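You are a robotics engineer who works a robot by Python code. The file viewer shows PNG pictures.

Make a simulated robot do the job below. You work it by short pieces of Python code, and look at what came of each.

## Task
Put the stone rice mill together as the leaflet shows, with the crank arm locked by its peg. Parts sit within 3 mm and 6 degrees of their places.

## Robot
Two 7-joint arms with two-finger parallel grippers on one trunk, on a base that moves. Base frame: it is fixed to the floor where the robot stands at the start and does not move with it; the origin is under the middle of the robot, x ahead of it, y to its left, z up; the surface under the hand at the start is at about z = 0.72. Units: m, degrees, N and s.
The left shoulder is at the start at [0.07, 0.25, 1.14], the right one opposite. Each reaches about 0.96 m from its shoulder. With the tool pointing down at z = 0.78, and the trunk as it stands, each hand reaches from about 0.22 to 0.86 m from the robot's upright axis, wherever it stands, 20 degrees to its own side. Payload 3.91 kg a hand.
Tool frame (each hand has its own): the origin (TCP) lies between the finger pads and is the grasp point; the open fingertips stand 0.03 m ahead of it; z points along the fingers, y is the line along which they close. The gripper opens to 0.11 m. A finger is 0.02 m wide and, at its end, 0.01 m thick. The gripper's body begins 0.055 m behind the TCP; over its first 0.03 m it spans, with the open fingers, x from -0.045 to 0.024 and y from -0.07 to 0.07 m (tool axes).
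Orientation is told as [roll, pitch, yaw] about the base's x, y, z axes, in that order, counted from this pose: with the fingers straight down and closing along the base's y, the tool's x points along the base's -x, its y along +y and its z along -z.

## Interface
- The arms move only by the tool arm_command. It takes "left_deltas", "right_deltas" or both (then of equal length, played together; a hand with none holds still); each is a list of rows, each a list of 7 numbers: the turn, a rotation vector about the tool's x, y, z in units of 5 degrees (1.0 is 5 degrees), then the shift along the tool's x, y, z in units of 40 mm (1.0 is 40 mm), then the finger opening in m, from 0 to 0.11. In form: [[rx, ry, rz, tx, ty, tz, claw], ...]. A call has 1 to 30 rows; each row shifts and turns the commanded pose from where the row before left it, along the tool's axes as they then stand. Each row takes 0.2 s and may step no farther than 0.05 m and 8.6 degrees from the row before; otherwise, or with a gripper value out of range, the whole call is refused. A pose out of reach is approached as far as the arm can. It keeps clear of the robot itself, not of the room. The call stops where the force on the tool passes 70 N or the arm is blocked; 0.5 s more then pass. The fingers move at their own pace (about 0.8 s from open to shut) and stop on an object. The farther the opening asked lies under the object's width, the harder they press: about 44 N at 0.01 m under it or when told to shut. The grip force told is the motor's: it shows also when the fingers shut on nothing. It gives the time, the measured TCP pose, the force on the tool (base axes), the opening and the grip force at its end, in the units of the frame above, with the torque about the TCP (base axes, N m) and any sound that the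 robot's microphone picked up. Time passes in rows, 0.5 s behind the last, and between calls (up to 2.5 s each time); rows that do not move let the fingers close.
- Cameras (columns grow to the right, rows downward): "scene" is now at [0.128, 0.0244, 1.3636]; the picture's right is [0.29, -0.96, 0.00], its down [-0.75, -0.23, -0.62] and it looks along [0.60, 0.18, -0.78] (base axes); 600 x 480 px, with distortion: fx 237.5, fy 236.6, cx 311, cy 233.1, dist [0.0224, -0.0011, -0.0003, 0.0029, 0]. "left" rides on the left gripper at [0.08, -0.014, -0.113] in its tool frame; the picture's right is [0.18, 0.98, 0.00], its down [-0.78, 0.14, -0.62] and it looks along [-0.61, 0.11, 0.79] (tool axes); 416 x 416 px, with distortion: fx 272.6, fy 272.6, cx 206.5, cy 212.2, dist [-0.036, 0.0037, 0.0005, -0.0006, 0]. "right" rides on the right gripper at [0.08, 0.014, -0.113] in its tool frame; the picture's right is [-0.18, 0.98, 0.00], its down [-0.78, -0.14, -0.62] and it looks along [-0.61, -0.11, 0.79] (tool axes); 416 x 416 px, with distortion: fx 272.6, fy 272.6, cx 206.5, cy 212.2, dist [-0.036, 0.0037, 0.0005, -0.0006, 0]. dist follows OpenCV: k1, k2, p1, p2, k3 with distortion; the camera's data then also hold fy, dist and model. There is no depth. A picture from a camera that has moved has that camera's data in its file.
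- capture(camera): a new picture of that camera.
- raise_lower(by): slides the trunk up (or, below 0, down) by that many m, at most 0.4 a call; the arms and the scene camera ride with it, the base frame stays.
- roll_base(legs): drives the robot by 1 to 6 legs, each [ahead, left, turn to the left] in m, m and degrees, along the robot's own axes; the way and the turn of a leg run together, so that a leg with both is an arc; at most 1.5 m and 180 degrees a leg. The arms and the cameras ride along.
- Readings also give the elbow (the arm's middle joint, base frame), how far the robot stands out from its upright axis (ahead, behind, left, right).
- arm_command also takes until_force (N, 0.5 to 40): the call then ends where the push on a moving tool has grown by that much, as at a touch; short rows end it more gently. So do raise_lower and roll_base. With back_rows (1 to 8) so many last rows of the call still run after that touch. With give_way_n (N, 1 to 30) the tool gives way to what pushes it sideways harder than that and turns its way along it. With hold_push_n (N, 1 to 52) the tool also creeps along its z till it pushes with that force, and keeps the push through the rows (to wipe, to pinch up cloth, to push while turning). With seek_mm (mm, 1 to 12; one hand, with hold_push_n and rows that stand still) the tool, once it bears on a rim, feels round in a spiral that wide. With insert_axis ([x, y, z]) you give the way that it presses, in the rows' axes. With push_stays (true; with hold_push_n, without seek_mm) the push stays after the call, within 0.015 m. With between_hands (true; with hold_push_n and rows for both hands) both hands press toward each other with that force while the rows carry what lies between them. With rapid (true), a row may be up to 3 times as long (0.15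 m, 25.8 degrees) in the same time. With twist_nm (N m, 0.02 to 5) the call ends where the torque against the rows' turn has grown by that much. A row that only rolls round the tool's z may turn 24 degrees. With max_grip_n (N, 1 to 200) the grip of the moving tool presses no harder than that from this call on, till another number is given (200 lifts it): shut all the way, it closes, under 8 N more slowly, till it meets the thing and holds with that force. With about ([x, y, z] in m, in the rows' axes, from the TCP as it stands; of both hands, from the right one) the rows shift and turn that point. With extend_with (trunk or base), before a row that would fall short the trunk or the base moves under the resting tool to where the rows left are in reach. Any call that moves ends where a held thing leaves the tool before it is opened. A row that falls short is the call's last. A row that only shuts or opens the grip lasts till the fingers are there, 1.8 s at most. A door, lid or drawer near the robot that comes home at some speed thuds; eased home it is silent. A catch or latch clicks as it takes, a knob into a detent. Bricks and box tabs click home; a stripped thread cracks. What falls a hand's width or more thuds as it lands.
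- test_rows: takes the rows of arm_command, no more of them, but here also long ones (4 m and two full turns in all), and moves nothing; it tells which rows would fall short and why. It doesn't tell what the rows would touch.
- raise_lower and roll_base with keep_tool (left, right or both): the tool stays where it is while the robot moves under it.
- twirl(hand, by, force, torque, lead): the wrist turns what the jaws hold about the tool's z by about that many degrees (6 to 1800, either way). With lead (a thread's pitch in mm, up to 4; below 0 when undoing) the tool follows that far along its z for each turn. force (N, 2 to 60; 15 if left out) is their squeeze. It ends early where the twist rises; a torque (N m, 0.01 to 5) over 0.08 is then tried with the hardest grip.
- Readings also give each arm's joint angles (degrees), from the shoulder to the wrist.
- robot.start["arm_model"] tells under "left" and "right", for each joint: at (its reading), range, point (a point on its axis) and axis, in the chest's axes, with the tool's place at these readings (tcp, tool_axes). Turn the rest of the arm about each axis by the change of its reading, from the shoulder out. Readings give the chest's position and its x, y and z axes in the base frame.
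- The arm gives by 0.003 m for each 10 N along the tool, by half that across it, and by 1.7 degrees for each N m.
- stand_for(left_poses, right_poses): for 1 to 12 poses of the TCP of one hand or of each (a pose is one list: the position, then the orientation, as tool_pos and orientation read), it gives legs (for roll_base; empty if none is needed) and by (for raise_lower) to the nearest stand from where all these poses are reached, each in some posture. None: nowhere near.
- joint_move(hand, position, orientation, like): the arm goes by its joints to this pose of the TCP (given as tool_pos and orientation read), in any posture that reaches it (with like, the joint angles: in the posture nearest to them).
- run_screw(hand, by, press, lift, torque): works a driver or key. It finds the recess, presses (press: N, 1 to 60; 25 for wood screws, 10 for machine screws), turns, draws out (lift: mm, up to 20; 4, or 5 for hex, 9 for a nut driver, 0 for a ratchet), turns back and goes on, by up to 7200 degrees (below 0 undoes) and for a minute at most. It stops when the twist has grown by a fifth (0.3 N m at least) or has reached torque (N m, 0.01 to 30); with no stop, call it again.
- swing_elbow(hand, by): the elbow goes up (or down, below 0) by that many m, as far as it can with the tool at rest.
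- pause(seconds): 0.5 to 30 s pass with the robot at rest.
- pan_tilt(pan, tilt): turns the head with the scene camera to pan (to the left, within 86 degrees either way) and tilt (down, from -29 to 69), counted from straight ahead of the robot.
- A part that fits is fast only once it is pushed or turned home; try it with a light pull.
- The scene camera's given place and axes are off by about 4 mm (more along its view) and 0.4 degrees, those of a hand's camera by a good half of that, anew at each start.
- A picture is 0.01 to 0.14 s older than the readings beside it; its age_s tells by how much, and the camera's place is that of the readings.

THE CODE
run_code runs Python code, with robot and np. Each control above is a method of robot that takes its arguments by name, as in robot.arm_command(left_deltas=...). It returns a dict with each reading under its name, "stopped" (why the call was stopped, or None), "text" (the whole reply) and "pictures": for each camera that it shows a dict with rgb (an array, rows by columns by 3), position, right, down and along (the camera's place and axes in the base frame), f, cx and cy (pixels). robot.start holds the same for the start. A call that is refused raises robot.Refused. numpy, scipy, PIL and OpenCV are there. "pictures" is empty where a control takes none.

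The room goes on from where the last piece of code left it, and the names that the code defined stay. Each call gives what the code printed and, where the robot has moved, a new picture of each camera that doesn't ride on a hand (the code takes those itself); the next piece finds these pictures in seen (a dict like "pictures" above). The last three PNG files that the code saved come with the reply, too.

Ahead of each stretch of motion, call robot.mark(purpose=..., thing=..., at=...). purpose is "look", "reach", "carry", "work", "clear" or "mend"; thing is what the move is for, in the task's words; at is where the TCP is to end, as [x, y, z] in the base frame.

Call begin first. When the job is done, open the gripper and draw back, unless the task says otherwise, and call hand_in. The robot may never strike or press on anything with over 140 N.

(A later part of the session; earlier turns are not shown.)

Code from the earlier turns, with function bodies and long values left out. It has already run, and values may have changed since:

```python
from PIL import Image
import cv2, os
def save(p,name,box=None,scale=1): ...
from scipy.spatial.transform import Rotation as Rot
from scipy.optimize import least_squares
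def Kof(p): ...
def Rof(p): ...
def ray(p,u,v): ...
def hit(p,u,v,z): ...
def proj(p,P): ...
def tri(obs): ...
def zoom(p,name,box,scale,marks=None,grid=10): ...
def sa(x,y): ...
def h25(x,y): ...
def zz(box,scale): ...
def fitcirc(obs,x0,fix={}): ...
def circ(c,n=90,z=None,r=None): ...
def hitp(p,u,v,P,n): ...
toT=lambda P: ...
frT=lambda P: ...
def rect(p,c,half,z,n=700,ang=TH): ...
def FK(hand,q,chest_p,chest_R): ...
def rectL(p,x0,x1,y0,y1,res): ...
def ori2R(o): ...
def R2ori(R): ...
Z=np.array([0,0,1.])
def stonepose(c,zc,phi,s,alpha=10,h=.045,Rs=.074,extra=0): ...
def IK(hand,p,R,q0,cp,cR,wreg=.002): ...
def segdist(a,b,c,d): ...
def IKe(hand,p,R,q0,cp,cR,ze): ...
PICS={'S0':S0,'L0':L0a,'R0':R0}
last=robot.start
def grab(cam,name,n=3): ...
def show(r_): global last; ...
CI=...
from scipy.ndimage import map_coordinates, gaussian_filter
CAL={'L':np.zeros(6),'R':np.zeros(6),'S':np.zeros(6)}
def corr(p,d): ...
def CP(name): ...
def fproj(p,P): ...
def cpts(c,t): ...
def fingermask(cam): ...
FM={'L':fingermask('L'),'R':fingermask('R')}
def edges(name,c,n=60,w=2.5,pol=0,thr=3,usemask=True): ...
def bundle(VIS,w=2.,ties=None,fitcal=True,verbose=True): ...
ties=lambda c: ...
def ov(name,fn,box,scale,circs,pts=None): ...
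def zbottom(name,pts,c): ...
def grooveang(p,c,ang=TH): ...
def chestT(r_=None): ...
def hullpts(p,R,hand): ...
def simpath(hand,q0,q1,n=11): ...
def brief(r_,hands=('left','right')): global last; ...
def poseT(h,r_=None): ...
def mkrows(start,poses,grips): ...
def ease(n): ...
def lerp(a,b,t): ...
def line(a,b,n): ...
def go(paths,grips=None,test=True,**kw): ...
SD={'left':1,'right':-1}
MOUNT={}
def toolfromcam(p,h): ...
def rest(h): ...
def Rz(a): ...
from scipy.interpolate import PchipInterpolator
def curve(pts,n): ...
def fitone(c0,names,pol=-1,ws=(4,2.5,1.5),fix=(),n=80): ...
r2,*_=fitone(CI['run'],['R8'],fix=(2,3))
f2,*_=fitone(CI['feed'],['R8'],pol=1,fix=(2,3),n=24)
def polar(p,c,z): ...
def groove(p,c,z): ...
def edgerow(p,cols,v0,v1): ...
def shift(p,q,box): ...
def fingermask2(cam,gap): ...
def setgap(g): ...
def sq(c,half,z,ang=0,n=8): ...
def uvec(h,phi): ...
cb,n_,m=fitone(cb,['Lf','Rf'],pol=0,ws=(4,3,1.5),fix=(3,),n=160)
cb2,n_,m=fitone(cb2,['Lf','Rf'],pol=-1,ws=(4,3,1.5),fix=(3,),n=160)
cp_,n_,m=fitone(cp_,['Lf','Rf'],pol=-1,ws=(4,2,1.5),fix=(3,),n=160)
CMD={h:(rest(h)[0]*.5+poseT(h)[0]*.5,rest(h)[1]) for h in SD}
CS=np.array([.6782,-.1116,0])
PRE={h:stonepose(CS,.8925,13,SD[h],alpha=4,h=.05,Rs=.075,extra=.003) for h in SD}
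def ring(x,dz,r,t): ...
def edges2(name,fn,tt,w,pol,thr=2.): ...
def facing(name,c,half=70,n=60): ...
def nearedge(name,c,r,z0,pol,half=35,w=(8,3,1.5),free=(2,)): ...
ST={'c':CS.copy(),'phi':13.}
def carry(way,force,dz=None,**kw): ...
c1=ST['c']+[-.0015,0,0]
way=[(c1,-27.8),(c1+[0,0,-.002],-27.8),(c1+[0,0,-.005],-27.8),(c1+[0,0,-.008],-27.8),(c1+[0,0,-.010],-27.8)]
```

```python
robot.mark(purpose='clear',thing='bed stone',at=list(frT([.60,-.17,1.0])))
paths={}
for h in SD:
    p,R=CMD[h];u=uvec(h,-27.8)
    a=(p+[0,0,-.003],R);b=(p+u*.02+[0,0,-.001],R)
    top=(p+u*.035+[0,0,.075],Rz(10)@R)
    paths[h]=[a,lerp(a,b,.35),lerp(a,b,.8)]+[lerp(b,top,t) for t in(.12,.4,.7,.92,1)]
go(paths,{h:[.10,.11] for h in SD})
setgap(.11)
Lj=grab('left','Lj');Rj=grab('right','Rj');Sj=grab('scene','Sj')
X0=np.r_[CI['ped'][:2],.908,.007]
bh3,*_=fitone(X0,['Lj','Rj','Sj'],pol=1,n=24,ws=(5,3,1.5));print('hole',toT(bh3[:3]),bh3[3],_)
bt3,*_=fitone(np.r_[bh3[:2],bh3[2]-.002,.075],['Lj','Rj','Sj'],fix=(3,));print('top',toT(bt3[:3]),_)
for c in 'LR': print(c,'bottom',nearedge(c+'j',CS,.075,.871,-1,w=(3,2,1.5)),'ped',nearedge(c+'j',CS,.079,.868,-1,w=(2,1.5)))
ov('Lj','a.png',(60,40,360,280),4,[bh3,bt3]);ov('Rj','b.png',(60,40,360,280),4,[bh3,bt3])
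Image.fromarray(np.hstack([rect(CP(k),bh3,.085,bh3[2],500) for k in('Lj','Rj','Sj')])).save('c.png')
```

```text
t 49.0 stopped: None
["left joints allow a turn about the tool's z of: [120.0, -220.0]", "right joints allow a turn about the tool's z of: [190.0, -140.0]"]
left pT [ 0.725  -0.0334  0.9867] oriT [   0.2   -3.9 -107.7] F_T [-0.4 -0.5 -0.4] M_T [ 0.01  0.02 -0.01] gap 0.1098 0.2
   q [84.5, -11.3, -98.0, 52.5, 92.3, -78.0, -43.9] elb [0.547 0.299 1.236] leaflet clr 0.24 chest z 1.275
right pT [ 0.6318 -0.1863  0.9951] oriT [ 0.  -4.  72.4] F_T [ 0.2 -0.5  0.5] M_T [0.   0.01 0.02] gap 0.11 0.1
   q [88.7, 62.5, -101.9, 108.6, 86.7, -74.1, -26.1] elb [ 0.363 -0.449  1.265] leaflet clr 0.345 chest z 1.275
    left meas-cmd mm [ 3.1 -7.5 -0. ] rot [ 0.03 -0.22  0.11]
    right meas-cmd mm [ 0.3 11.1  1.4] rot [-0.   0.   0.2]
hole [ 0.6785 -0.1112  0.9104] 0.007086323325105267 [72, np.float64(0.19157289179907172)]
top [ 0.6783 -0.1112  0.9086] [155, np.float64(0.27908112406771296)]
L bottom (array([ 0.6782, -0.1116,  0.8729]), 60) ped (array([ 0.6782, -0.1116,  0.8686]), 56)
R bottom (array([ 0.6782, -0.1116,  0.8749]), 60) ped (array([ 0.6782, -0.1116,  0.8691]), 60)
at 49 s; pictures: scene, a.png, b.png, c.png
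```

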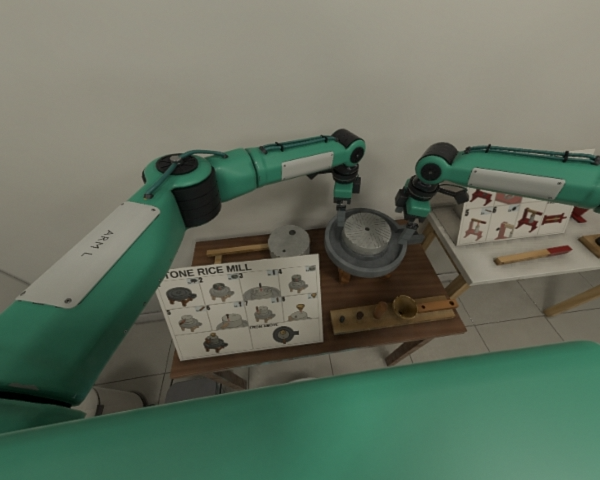

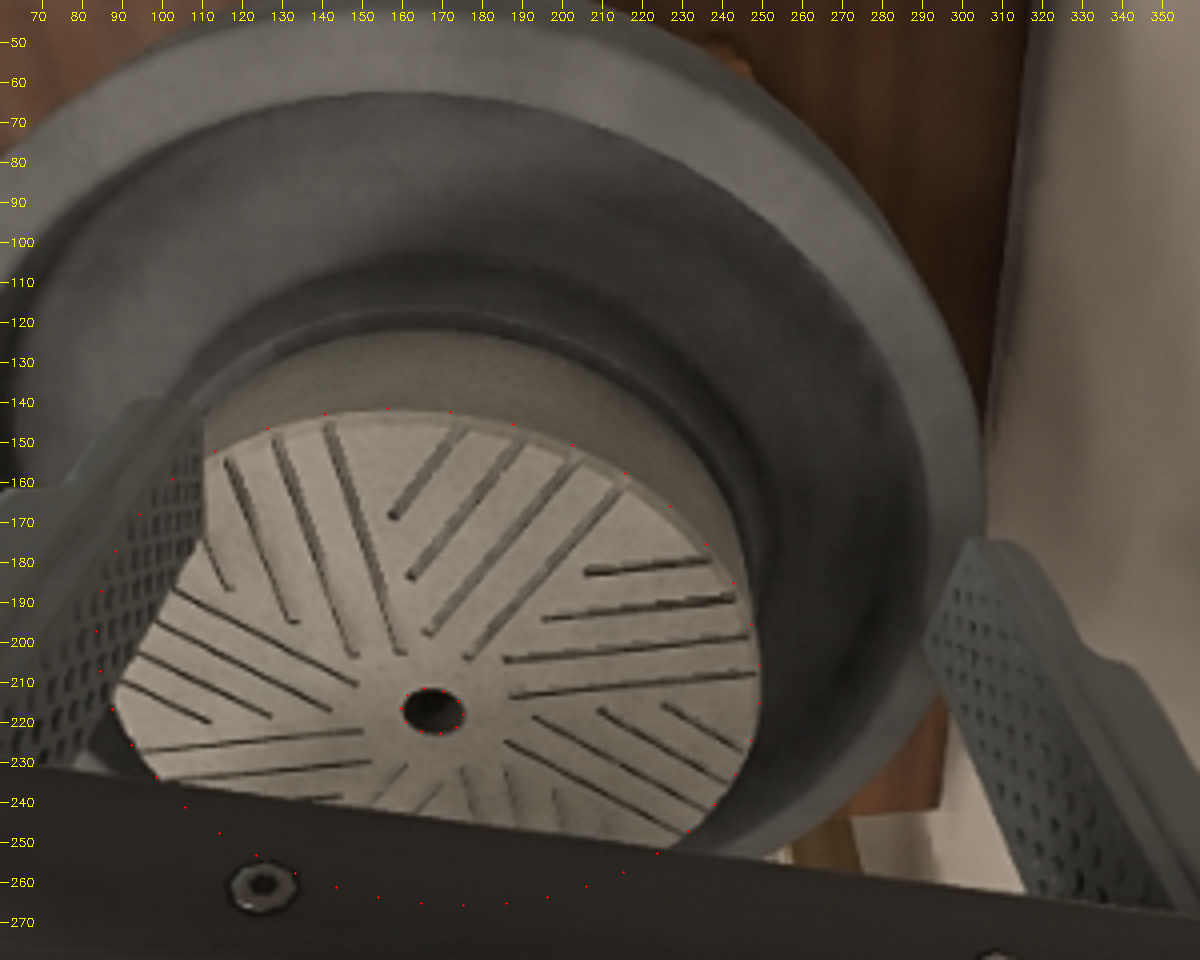

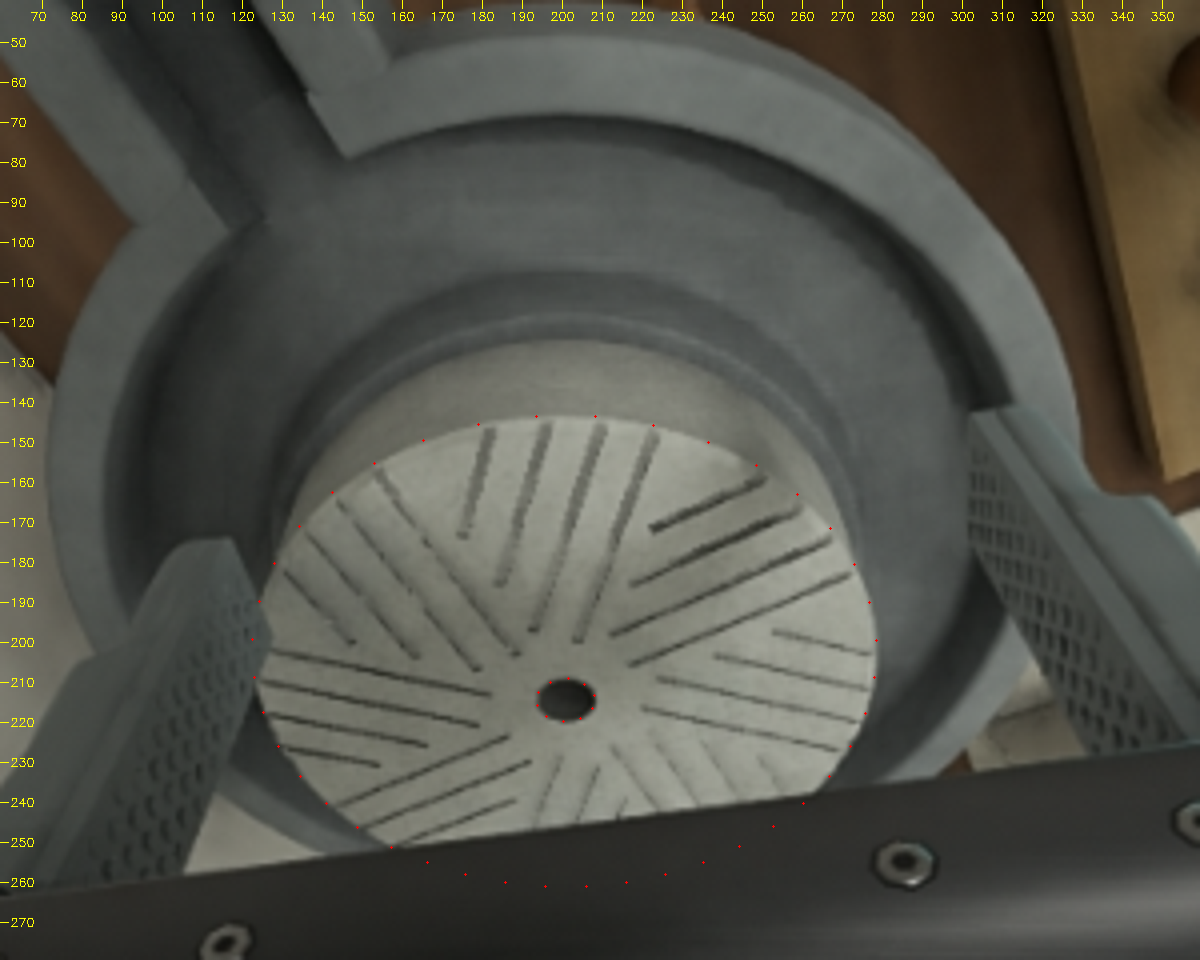

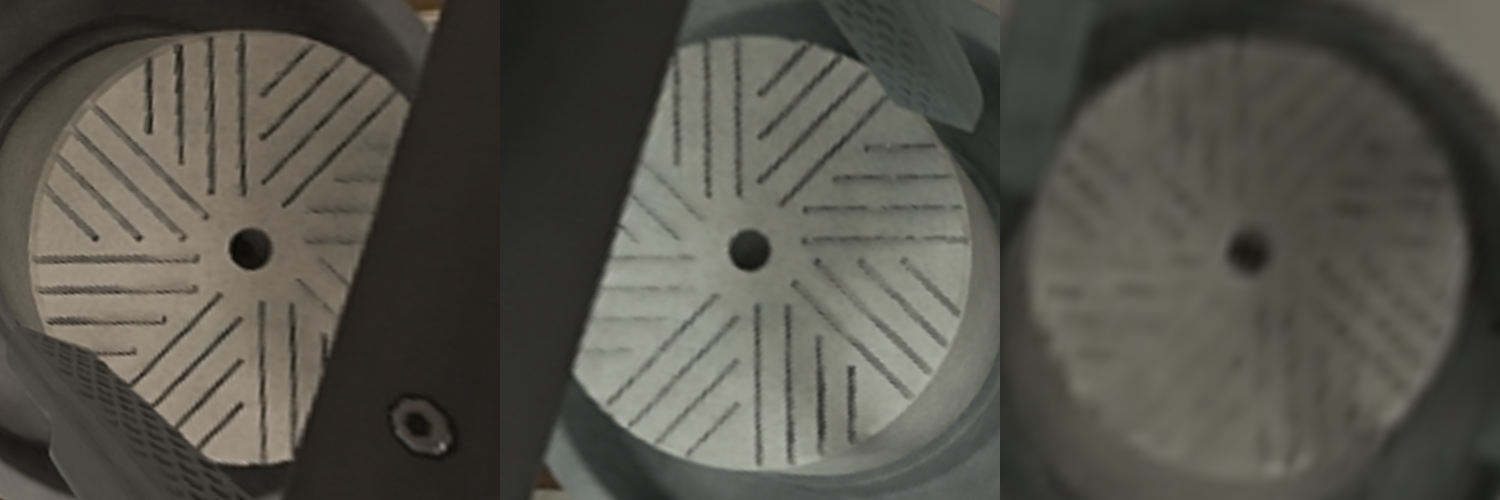

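```python
BH=toT(bh3[:3])
zoom(CP('L8'),'a.png',(0,150,70,240),11)
zoom(CP('L1'),'b.png',(0,0,70,70),12)
ims=[]
for nm in('S0','S1','S2'):
    p=CP(nm);uv=proj(p,frT([.457,-.05,.76]))[0];box=(int(uv[0])-32,int(uv[1])-20,int(uv[0])+40,int(uv[1])+16)
    zoom(p,'t.png',box,12,grid=5);ims.append(np.array(Image.open('t.png')))
Image.fromarray(np.vstack(ims)).save('c.png');os.remove('t.png')
```

```text
at 49 s; pictures: a.png, b.png, c.png
```

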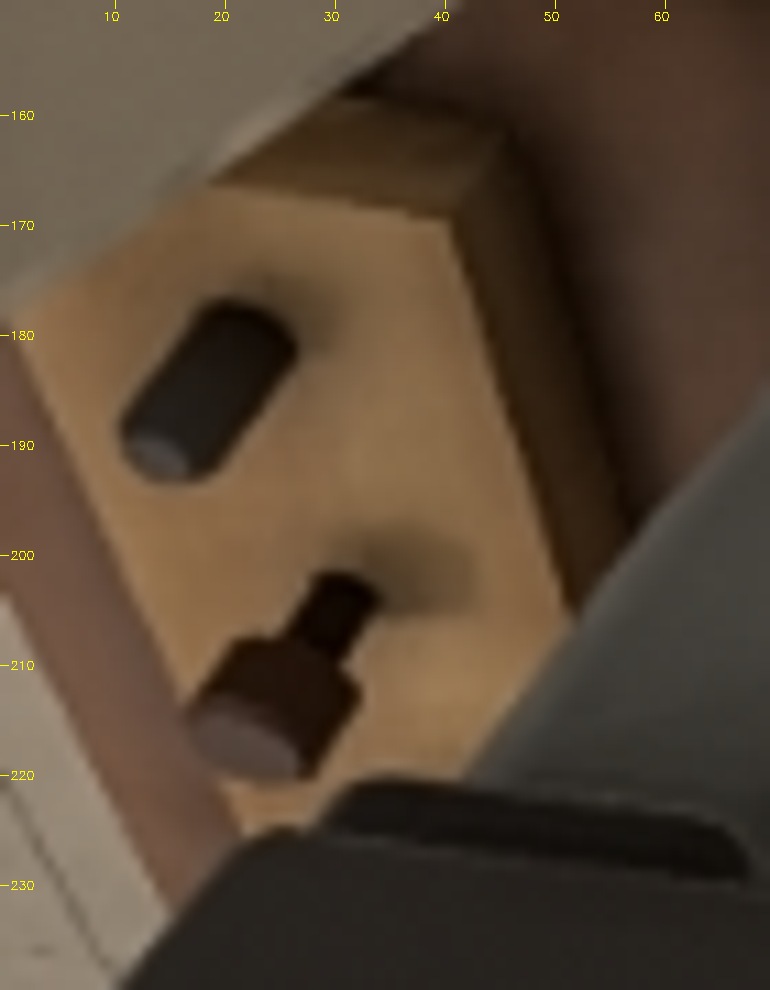

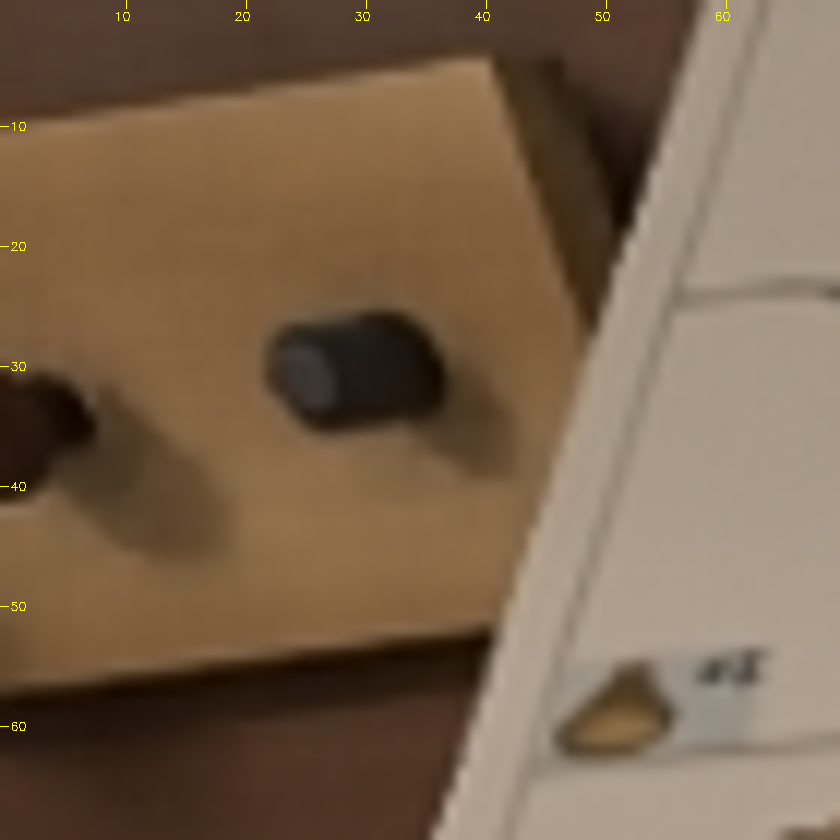

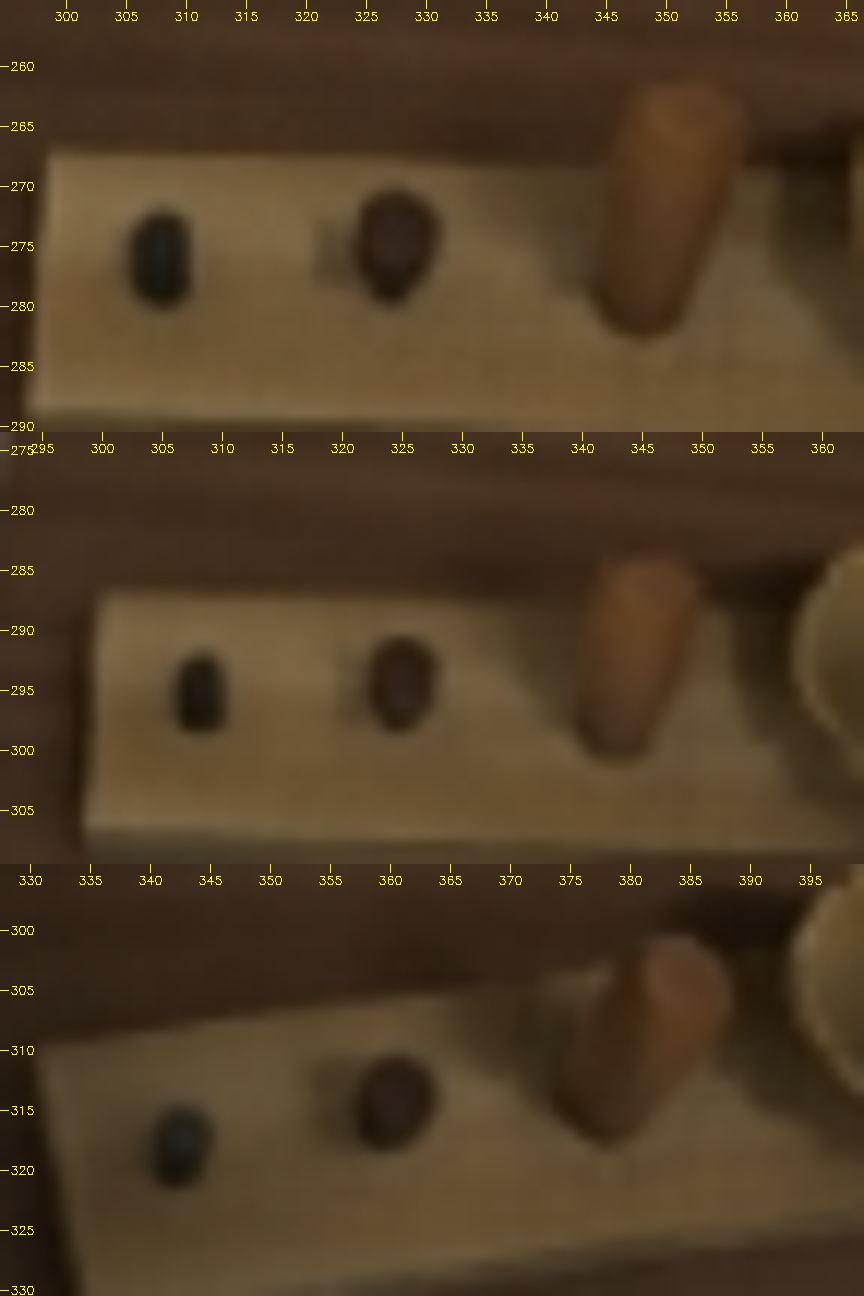

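```python
a8=zz((0,150),11);b1_=zz((0,0),12)
def T3(obs):
    X,e=tri([(CP(n_),u,v) for n_,u,v in obs]);return toT(X).round(4),e
print('pin top',T3([('L8',*a8(160,458)),('L1',*b1_(308,378)),('S0',308,274.3),('S2',342.8,316.8)]))
print('pin base',T3([('L8',*a8(250,335)),('L1',*b1_(398,365)),('S0',307.8,278),('S2',342,319.2)]))
print('peg top',T3([('L8',*a8(245,742)),('S0',327.6,273.5),('S2',360.8,313.5)]))
print('peg base',T3([('L8',*a8(347,595)),('L1',*b1_(60,410)),('S0',327,278.2)]))
print('tray corner',T3([('L8',*a8(448,221)),('S0',298.5,267.2),('S2',330.8,309.5)]),T3([('L1',*b1_(490,60)),('S0',296.7,289)]))
print('handle top',T3([('S0',352,265),('S1',345.7,287),('S2',385,304.5)]),'base',T3([('S0',347.7,279),('S1',342.7,297.8),('S2',378,314.5)]))
from scipy.spatial import ConvexHull
def revpts(c,prof,n=48,Rr=None):
    t=np.linspace(0,2*np.pi,n,endpoint=False)
    P=np.vstack([np.c_[r*np.cos(t),r*np.sin(t),np.full(n,z)] for z,r in prof])
    if Rr is not None:P=P@Rr.T
    return P+c
def sil(p,P,m=60):
    uv=fproj(p,P);hv=ConvexHull(uv).vertices;q=uv[hv];d=np.roll(q,-1,0)-q;L=np.linalg.norm(d,axis=1);cs=np.r_[0,np.cumsum(L)]
    s=(np.arange(m)+.5)/m*cs[-1];i=np.searchsorted(cs,s)-1;f=(s-cs[i])/L[i];nr=np.c_[d[i,1],-d[i,0]]/L[i,None]
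    return hv[i],hv[(i+1)%len(hv)],f,nr
def silpts(p,P,m=40):
    i,j,f,nr=sil(p,P,m);uv=fproj(p,P);return uv[i]*(1-f[:,None])+uv[j]*f[:,None]
def fitsil(model,x0,pics,sig,pol=1,ws=(3,2,1.2),thr=3,keep=None,chan=None,m=60):
    "model(x)-> points in the pictures' frame; sig: prior spread of x (0 = fixed)"
    x=np.array(x0,float);x0=x.copy();sig=np.array(sig,float);fr=np.where(sig>0)[0]
    G=[gaussian_filter((p['rgb'].astype(float).mean(2) if chan is None else p['rgb'].astype(float)@np.array(chan)),.5) for p in pics]
    for w in ws:
        E=[];s=np.arange(-w,w+.01,.1)
        for k_,(p,g) in enumerate(zip(pics,G)):
            P=model(x);i,j,f,nr=sil(p,P,m);uv=fproj(p,P);q=uv[i]*(1-f[:,None])+uv[j]*f[:,None];ok=[];ob=[]
            for a in range(len(q)):
                u,v=q[a]
                if not(2<u<g.shape[1]-3 and 2<v<g.shape[0]-3):continue
                if p.get('mask') is not None and not p['mask'][int(v),int(u)]:continue
                if keep and not keep(k_,u,v):continue
                pr=lambda o:map_coordinates(g,[v+(s+o)*nr[a,1],u+(s+o)*nr[a,0]],order=1,mode='nearest')
                d=pr(.6)-pr(-.6);d=np.abs(d) if pol==0 else d*pol;k=d.argmax()
                if 0<k<len(s)-1 and d[k]>thr: ok.append(a);ob.append(q[a]+s[k]*nr[a])
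            if ok:E.append((p,i[ok],j[ok],f[ok,None],nr[ok],np.array(ob)))
        def res(y):
            xx=x.copy();xx[fr]=y;P=model(xx);o=[]
            for p,i,j,f,nr,ob in E:
                r_=((fproj(p,P[i])*(1-f)+fproj(p,P[j])*f-ob)*nr).sum(1)/.4;o.append(np.sign(r_)*np.sqrt(np.log1p(r_**2))*.6)
            return np.r_[np.concatenate(o),(y-x0[fr])/sig[fr]]
        so=least_squares(res,x[fr],x_scale=sig[fr]);x[fr]=so.x
    return x,[len(e[1]) for e in E],float(np.median(np.abs(so.fun[:-len(fr)]))/.6*.4)
pinm=lambda x:frT(revpts(np.r_[x[0],x[1],0],[(x[3],x[4]),(x[2]-.003,x[4]),(x[2],x[4]-.0025)]))
xp,*_=fitsil(pinm,[.459,.007,.762,.742,.0065],[CP(k) for k in('L8','L1','S0','S1','S2')],[.01,.01,.01,.01,.002]);print('pin',xp,_)
pegm=lambda x:frT(revpts(np.r_[x[0],x[1],0],[(x[3],x[4]),(x[2]-.001,x[4]),(x[2],x[4]-.001)]))
xg,*_=fitsil(pegm,[.459,-.048,.768,.757,.009],[CP(k) for k in('L8','S0','S1','S2')],[.01,.01,.01,.01,.002]);print('peg head',xg,_)
zoom(CP('L8'),'a.png',(0,150,70,240),11,np.vstack([silpts(CP('L8'),pinm(xp)),silpts(CP('L8'),pegm(xg))]))
zoom(CP('L1'),'b.png',(0,0,70,70),12,np.vstack([silpts(CP('L1'),pinm(xp)),silpts(CP('L1'),pegm(xg))]))
```

```text
pin top (array([0.4572, 0.0043, 0.7654]), [0.0017, 0.0008, 0.0011, 0.0007])
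pin base (array([0.4579, 0.0047, 0.7407]), [0.001, 0.0006, 0.0007, 0.0001])
peg top (array([ 0.4571, -0.0507,  0.7727]), [0.0006, 0.0006, 0.0004])
peg base (array([ 0.4582, -0.0503,  0.7412]), [0.0011, 0.0015, 0.0004])
tray corner (array([0.4926, 0.0338, 0.7412]), [0.0004, 0.0007, 0.0003]) (array([0.423 , 0.0347, 0.7389]), [0.0005, 0.0005])
handle top (array([ 0.4547, -0.1108,  0.8279]), [0.0012, 0.0008, 0.0014]) base (array([ 0.4554, -0.1098,  0.7464]), [0.0002, 0.0001, 0.0004])
pin [0.4579 0.0039 0.7647 0.7404 0.0069] [[50, 60, 60, 60, 60], 0.18167331419871457]
peg head [ 0.458  -0.0509  0.7727  0.7521  0.0091] [[31, 60, 60, 60], 0.1650894295456624]
at 49 s; pictures: a.png, b.png
```

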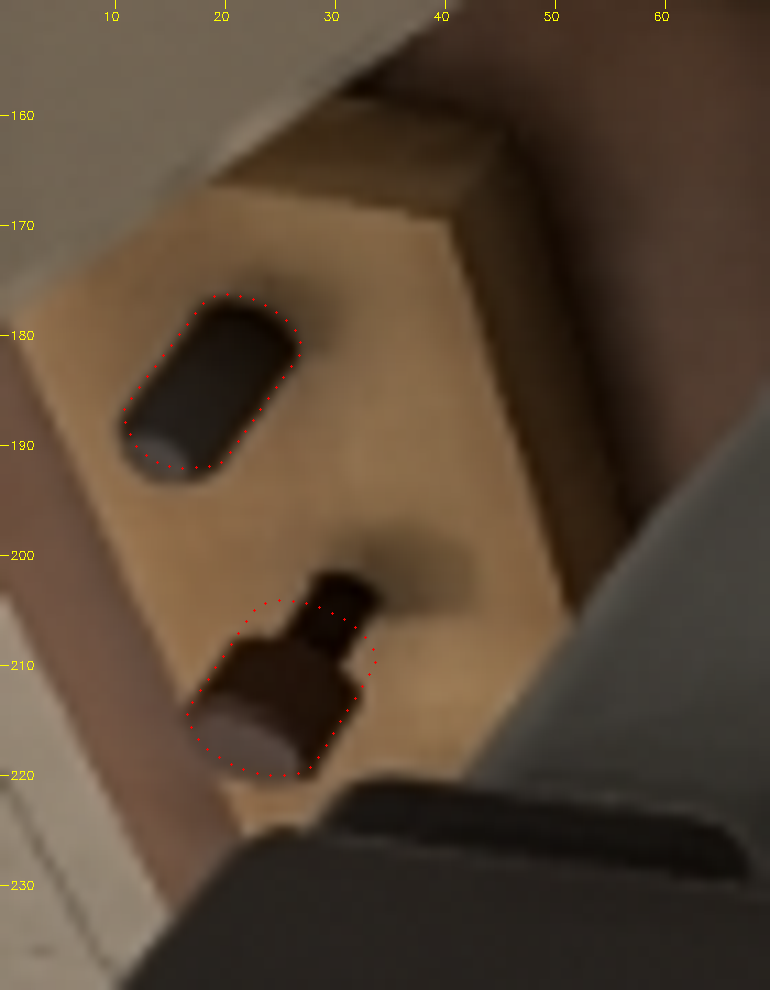

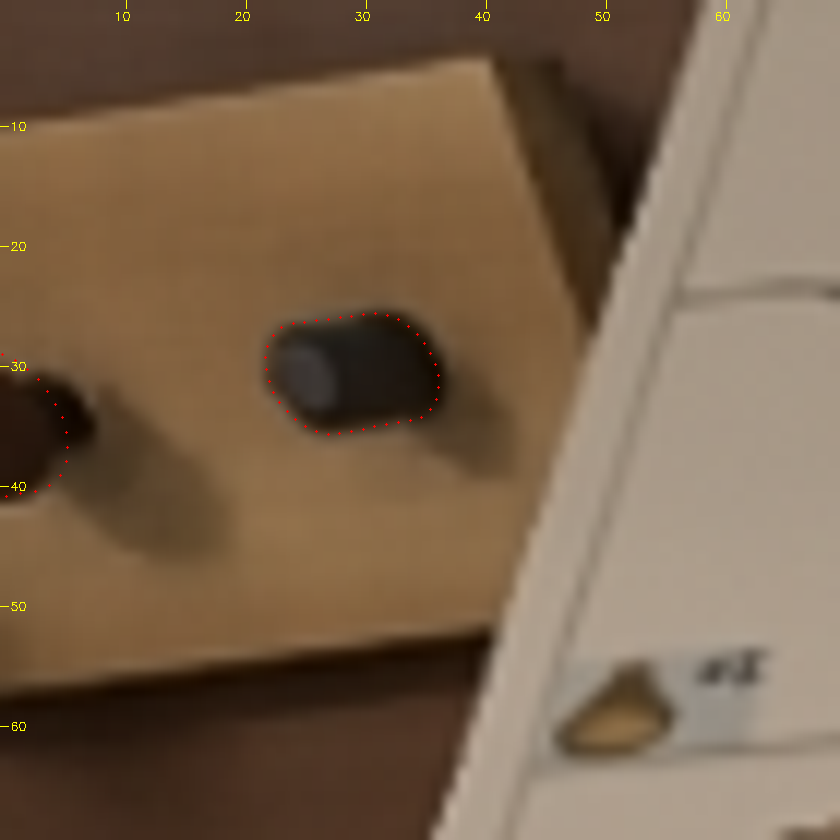

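```python
def sync(hs=('left','right')):
    for h in hs:
        p,R=rest(h);p2,R2=poseT(h);CMD[h]=((p+p2)/2,lerp((p,R),(p2,R2),.5)[1])
def down(psi,tilt=0): return ori2R([0,tilt,psi])
def spline(h,ways,n):
    "ways: list of (p,R); smooth path from the commanded pose"
    P=np.array([CMD[h][0]]+[w[0] for w in ways]);Rs=[CMD[h][1]]+[w[1] for w in ways]
    rv=np.array([Rot.from_matrix(R@Rs[0].T).as_rotvec() for R in Rs])
    s=np.r_[0,np.cumsum(np.maximum(np.linalg.norm(np.diff(P,axis=0),axis=1),np.linalg.norm(np.diff(rv,axis=0),axis=1)*.33))];s/=s[-1]
    X=PchipInterpolator(s,np.c_[P,rv],axis=0)(ease(n))
    return [(x[:3],Rot.from_rotvec(x[3:]).as_matrix()@Rs[0]) for x in X]
sync()
PIN=np.array([.4578,.0045,.765])
RUN=np.array([.7393,.1439,.8145])
PH1=-6
lp=stonepose(RUN,.89,PH1,1,alpha=4,h=.05,Rs=.075,extra=.012)
paths={'right':spline('right',[([.53,-.09,.975],down(82)),([.463,-.008,.90],down(90)),(PIN+[0,0,.065],down(90))],13),
       'left':spline('left',[([.742,.12,.985],lp[1]),lp],13)}
robot.mark(purpose='reach',thing='pivot pin',at=list(frT(PIN+[0,0,.016])))
go(paths,{'right':.04,'left':.10})
Rk=grab('right','Rk');Lk=grab('left','Lk')
print(rest('right'))
def M(name,gap):
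    p=CP(name);p['mask']=fingermask2(name[0],gap);return p
xp2,*_=fitsil(pinm,xp,[M('Rk',.04)],[.005,.005,.001,.0005,.001],ws=(6,3,1.5));print('pin',xp2,_)
zoom(CP('Rk'),'a.png',(60,0,360,280),4,np.vstack([silpts(CP('Rk'),pinm(xp2)),silpts(CP('Rk'),pegm(xg))]))
ov('Lk','b.png',(0,0,416,300),2.5,[r2,f2,CI['pegh']])
```

```text
t 52.6 stopped: None
["left joints allow a turn about the tool's z of: [130.0, -210.0]", "right joints allow a turn about the tool's z of: [220.0, -190.0]"]
right pT [0.4592 0.0065 0.8308] oriT [ 0.2  0.  89.9] F_T [ 0.6 -0.7 -0.9] M_T [-0.02 -0.03  0.04] gap 0.0398 0.1
   q [70.6, 39.5, -113.5, 123.6, 55.8, -70.7, 3.5] elb [ 0.46  -0.341  1.154] leaflet clr 0.127 chest z 1.269
left pT [0.747  0.2226 0.9166] oriT [  0.   -4.1 -96.1] F_T [-0.2 -0.6 -0.2] M_T [ 0.   -0.02 -0.03] gap 0.0995 0.1
   q [81.8, 21.0, -101.5, 77.0, 88.1, -70.9, -39.6] elb [0.536 0.524 1.211] leaflet clr 0.195 chest z 1.269
    right meas-cmd mm [1.4 2.  0.8] rot [ 0.   0.2 -0.1]
    left meas-cmd mm [-0.7 -0.8 -2.6] rot [-0.1   0.01 -0.1 ]
(array([0.4583, 0.0063, 0.8317]), array([[-0.0023, -1.    , -0.0034],
       [-1.    ,  0.0023, -0.0013],
       [ 0.0013,  0.0034, -1.    ]]))
pin [0.4564 0.0067 0.7652 0.7402 0.0071] [[59], 0.20632785532040787]
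at 53 s; pictures: scene, a.png, b.png
```

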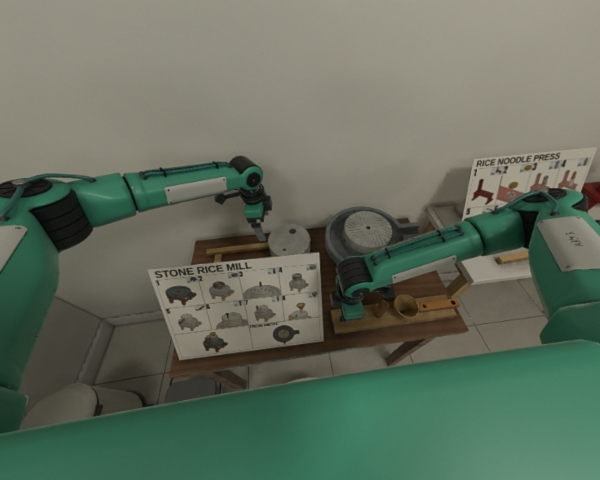

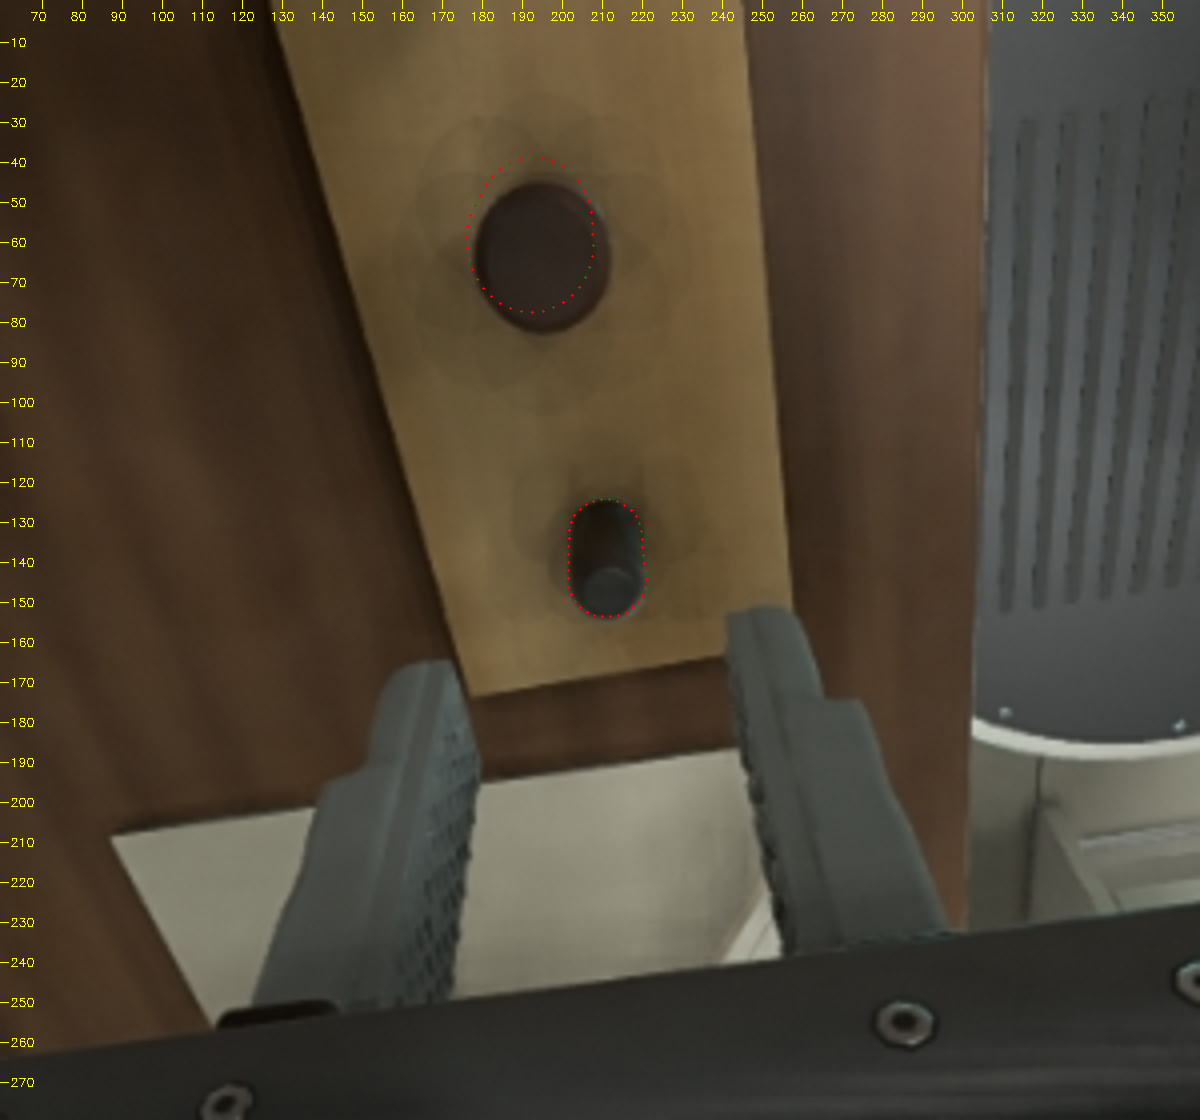

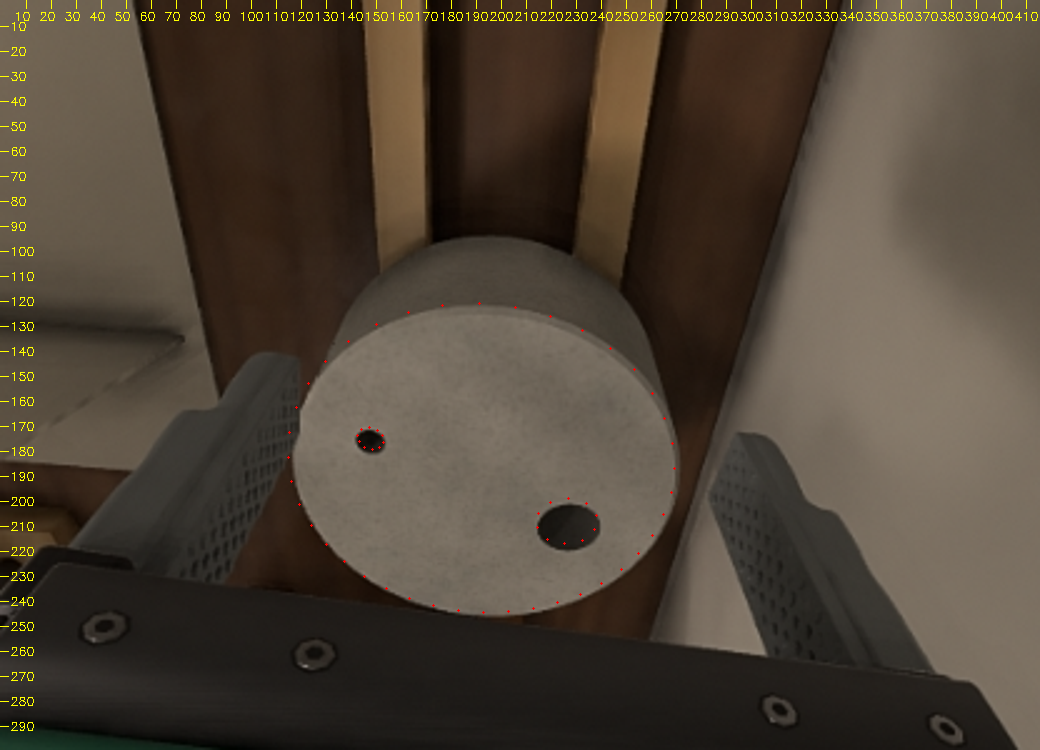

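```python
def TC(name,gap=None,cal=None):
    "the picture with its camera given in the tool frame"
    c=name[0];h='left' if c=='L' else 'right';t,Rm=MOUNT[h]
    p=corr(dict(PICS[name],position=t,right=Rm[:,0],down=Rm[:,1],along=Rm[:,2]),(CAL if cal is None else cal)[c])
    if gap is not None:p['mask']=fingermask2(c,gap)
    return p
def fingerpts(gap):
    return np.array([[x,s_*gap/2,z] for s_ in(1,-1) for x in(-.01,.01) for z in(.03,.02,.01,0,-.01,-.02)])
print(TC('Rk')['position'],TC('Lk')['position'])
zoom(TC('Rk'),'a.png',(130,140,290,250),9,fproj(TC('Rk'),fingerpts(.04)))
zoom(TC('R3'),'b.png',(80,120,360,250),5.4,fproj(TC('R3'),fingerpts(.11)))
zoom(TC('L3'),'c.png',(60,120,340,250),5.4,fproj(TC('L3'),fingerpts(.11)))
a_=zz((60,0),4)
for z in(.15,.25,.35): print(z,[toT(hit(CP('Rk'),*a_(*q),z)).round(3) for q in[(975,728),(1090,755),(1195,738),(990,10)]])
```

```text
[ 0.0823  0.0127 -0.1166] [ 0.0789 -0.0136 -0.1095]
0.15 [array([0.203, 0.468, 0.15 ]), array([0.101, 0.515, 0.15 ]), array([0.011, 0.513, 0.15 ]), array([ 0.207, -0.038,  0.15 ])]
0.25 [array([0.233, 0.4  , 0.25 ]), array([0.144, 0.441, 0.25 ]), array([0.065, 0.439, 0.25 ]), array([ 0.237, -0.042,  0.25 ])]
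0.35 [array([0.264, 0.332, 0.35 ]), array([0.187, 0.367, 0.35 ]), array([0.12 , 0.366, 0.35 ]), array([ 0.267, -0.047,  0.35 ])]
at 53 s; pictures: a.png, b.png, c.png
```

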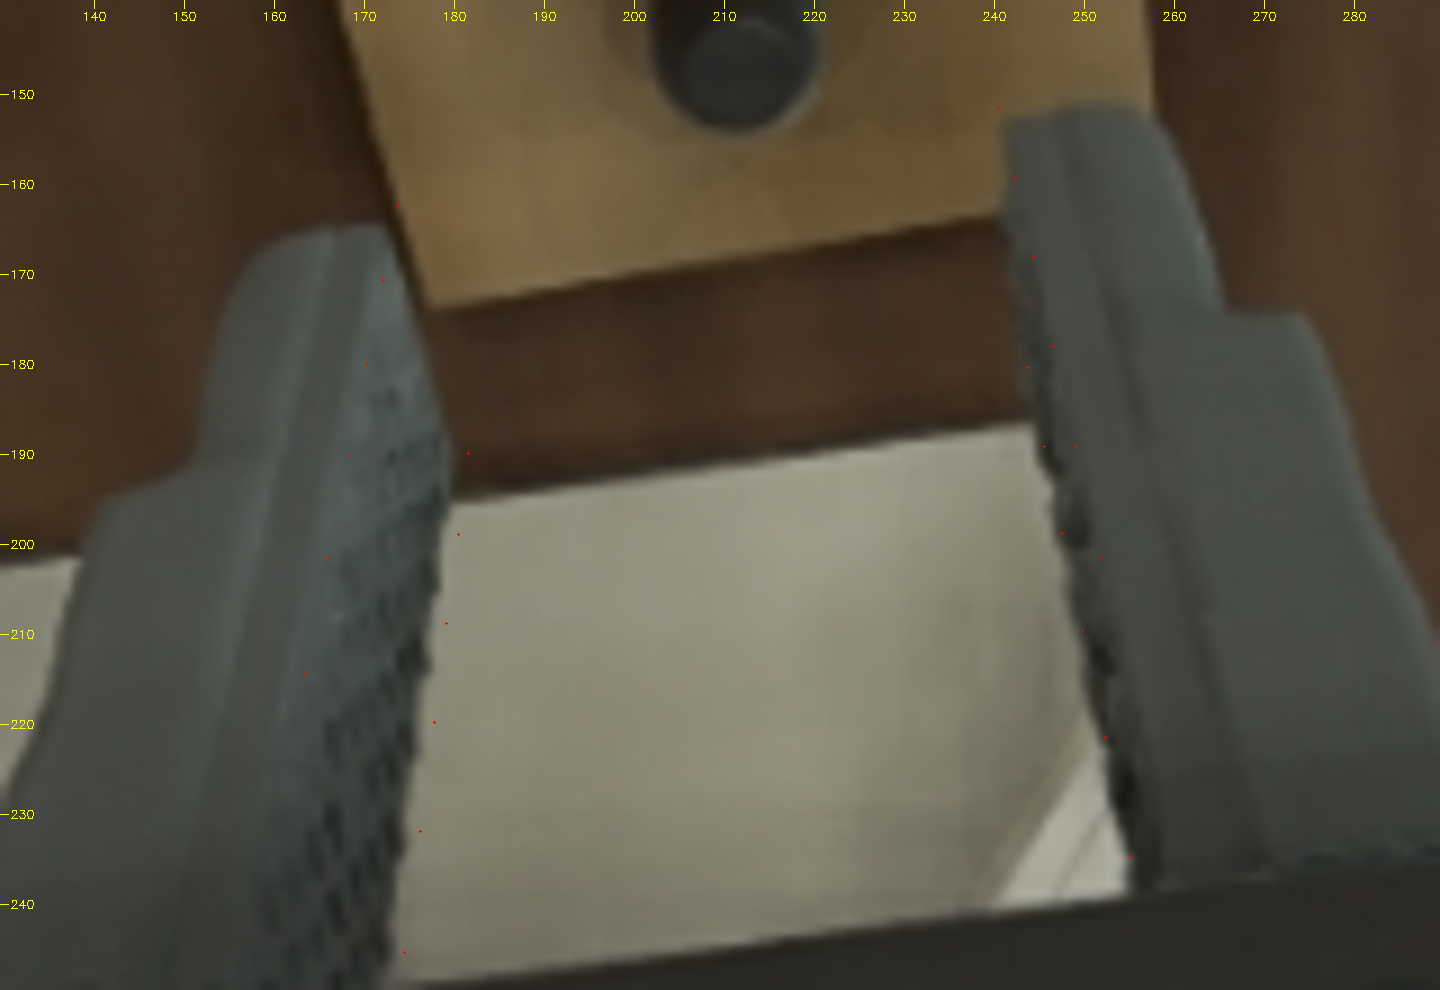

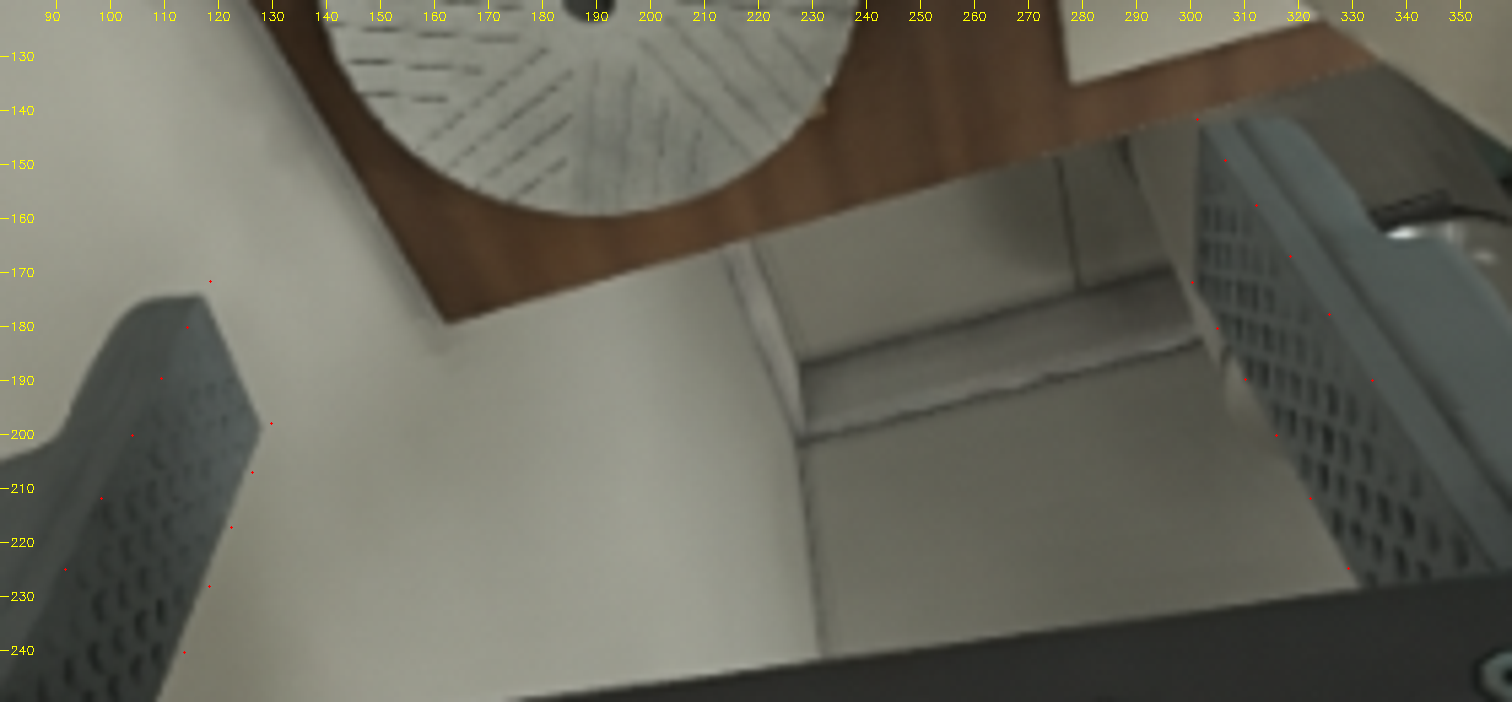

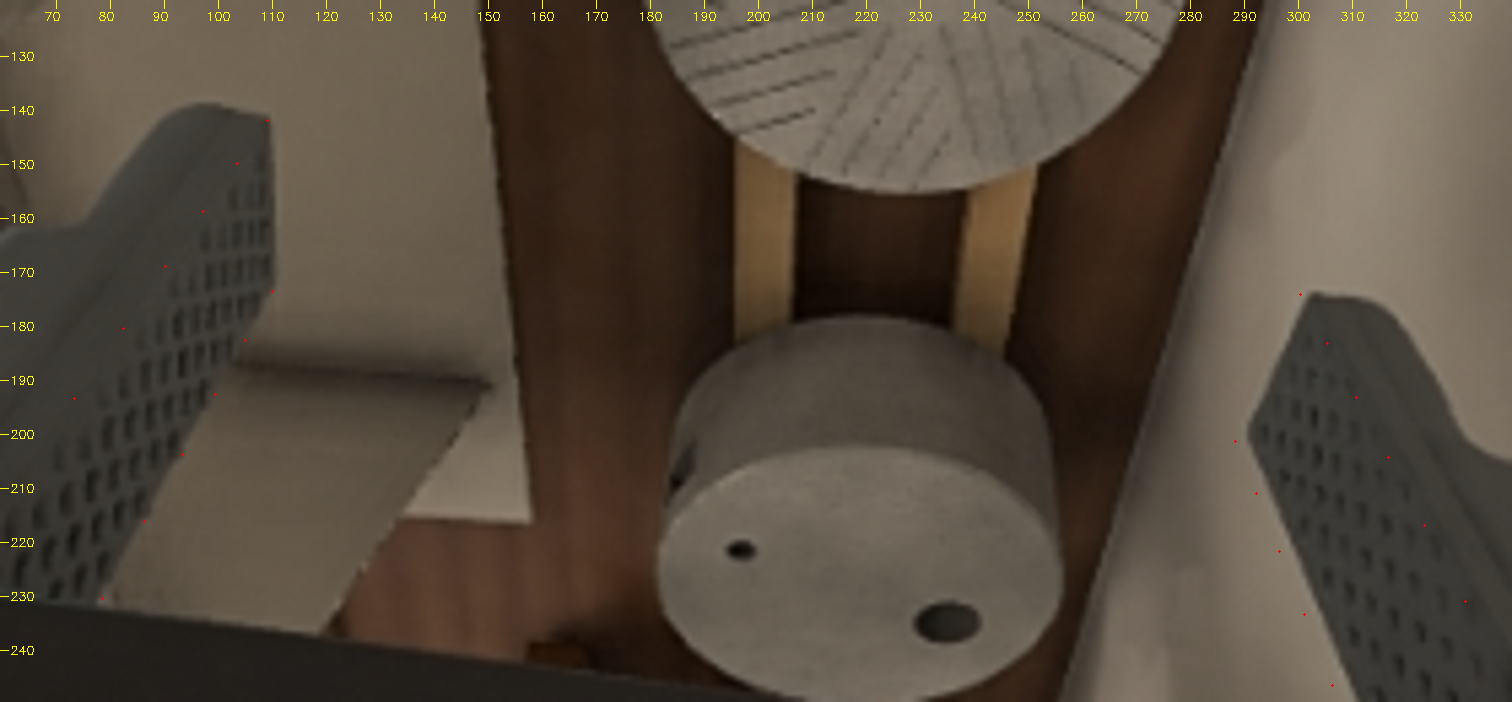

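```python
p0,R_=CMD['right'];g=(p0+[-.0017,.0004,.781-.8313],R_)
robot.mark(purpose='reach',thing='pivot pin',at=list(frT(g[0])))
go({'right':line(CMD['right'],g,4)+[g]*3},{'right':[.035,.03,.025,.022,0,0,0]})
Rl=grab('right','Rl');print(rest('right')[0])
zoom(Rl,'a.png',(130,100,290,260),6)
if .009<last['right_finger_gap']<.016:
    robot.mark(purpose='carry',thing='pivot pin',at=list(frT([BH[0],BH[1],.985])))
    up=[(g[0]+[0,0,z],R_) for z in(.006,.018,.036)]
    c_=CMD['right'];CMD['right']=up[-1]
    sp=spline('right',[([.475,-.012,.90],R_),([.56,-.055,.99],R_),([.65,-.10,1.0],R_),([BH[0],BH[1],.986],R_)],13);CMD['right']=c_
    go({'right':up+sp[1:]})
    Rm=grab('right','Rm');Sm=grab('scene','Sm');print(rest('right'))
    ov('Rm','b.png',(130,90,290,250),7,[bh3]);ov('Sm','c.png',(320,170,420,270),9,[bh3])
```

```text
t 54.7 stopped: None
["right joints allow a turn about the tool's z of: [250.0, -190.0]"]
right pT [0.4568 0.0067 0.7802] oriT [ 0.2  0.  89.9] F_T [-0.5  0.   0.2] M_T [-0.03 -0.03  0.01] gap 0.0126 44.3
   q [65.6, 37.7, -115.0, 118.0, 51.1, -67.2, 3.0] elb [ 0.455 -0.331  1.125] leaflet clr 0.124 chest z 1.269
    right meas-cmd mm [0.7 1.8 0.5] rot [ 0.   0.2 -0.1]
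[0.4565 0.0054 0.7792]
t 58.1 stopped: None
["right joints allow a turn about the tool's z of: [210.0, -130.0]"]
right pT [ 0.6782 -0.1109  0.9857] oriT [ 0.3  0.  89.9] F_T [ 0.1 -0.  -0.3] M_T [-0.01 -0.01 -0.03] gap 0.0126 43.5
   q [89.1, 48.3, -102.3, 100.6, 86.9, -77.4, -37.2] elb [ 0.441 -0.388  1.259] leaflet clr 0.293 chest z 1.269
    right meas-cmd mm [-0.2  0.2 -0.3] rot [ 0.   0.3 -0.1]
(array([ 0.6804, -0.1117,  0.9855]), array([[-0.0009, -1.    , -0.004 ],
       [-1.    ,  0.0009, -0.001 ],
       [ 0.001 ,  0.004 , -1.    ]]))
at 58 s; pictures: scene, a.png, b.png, c.png
```

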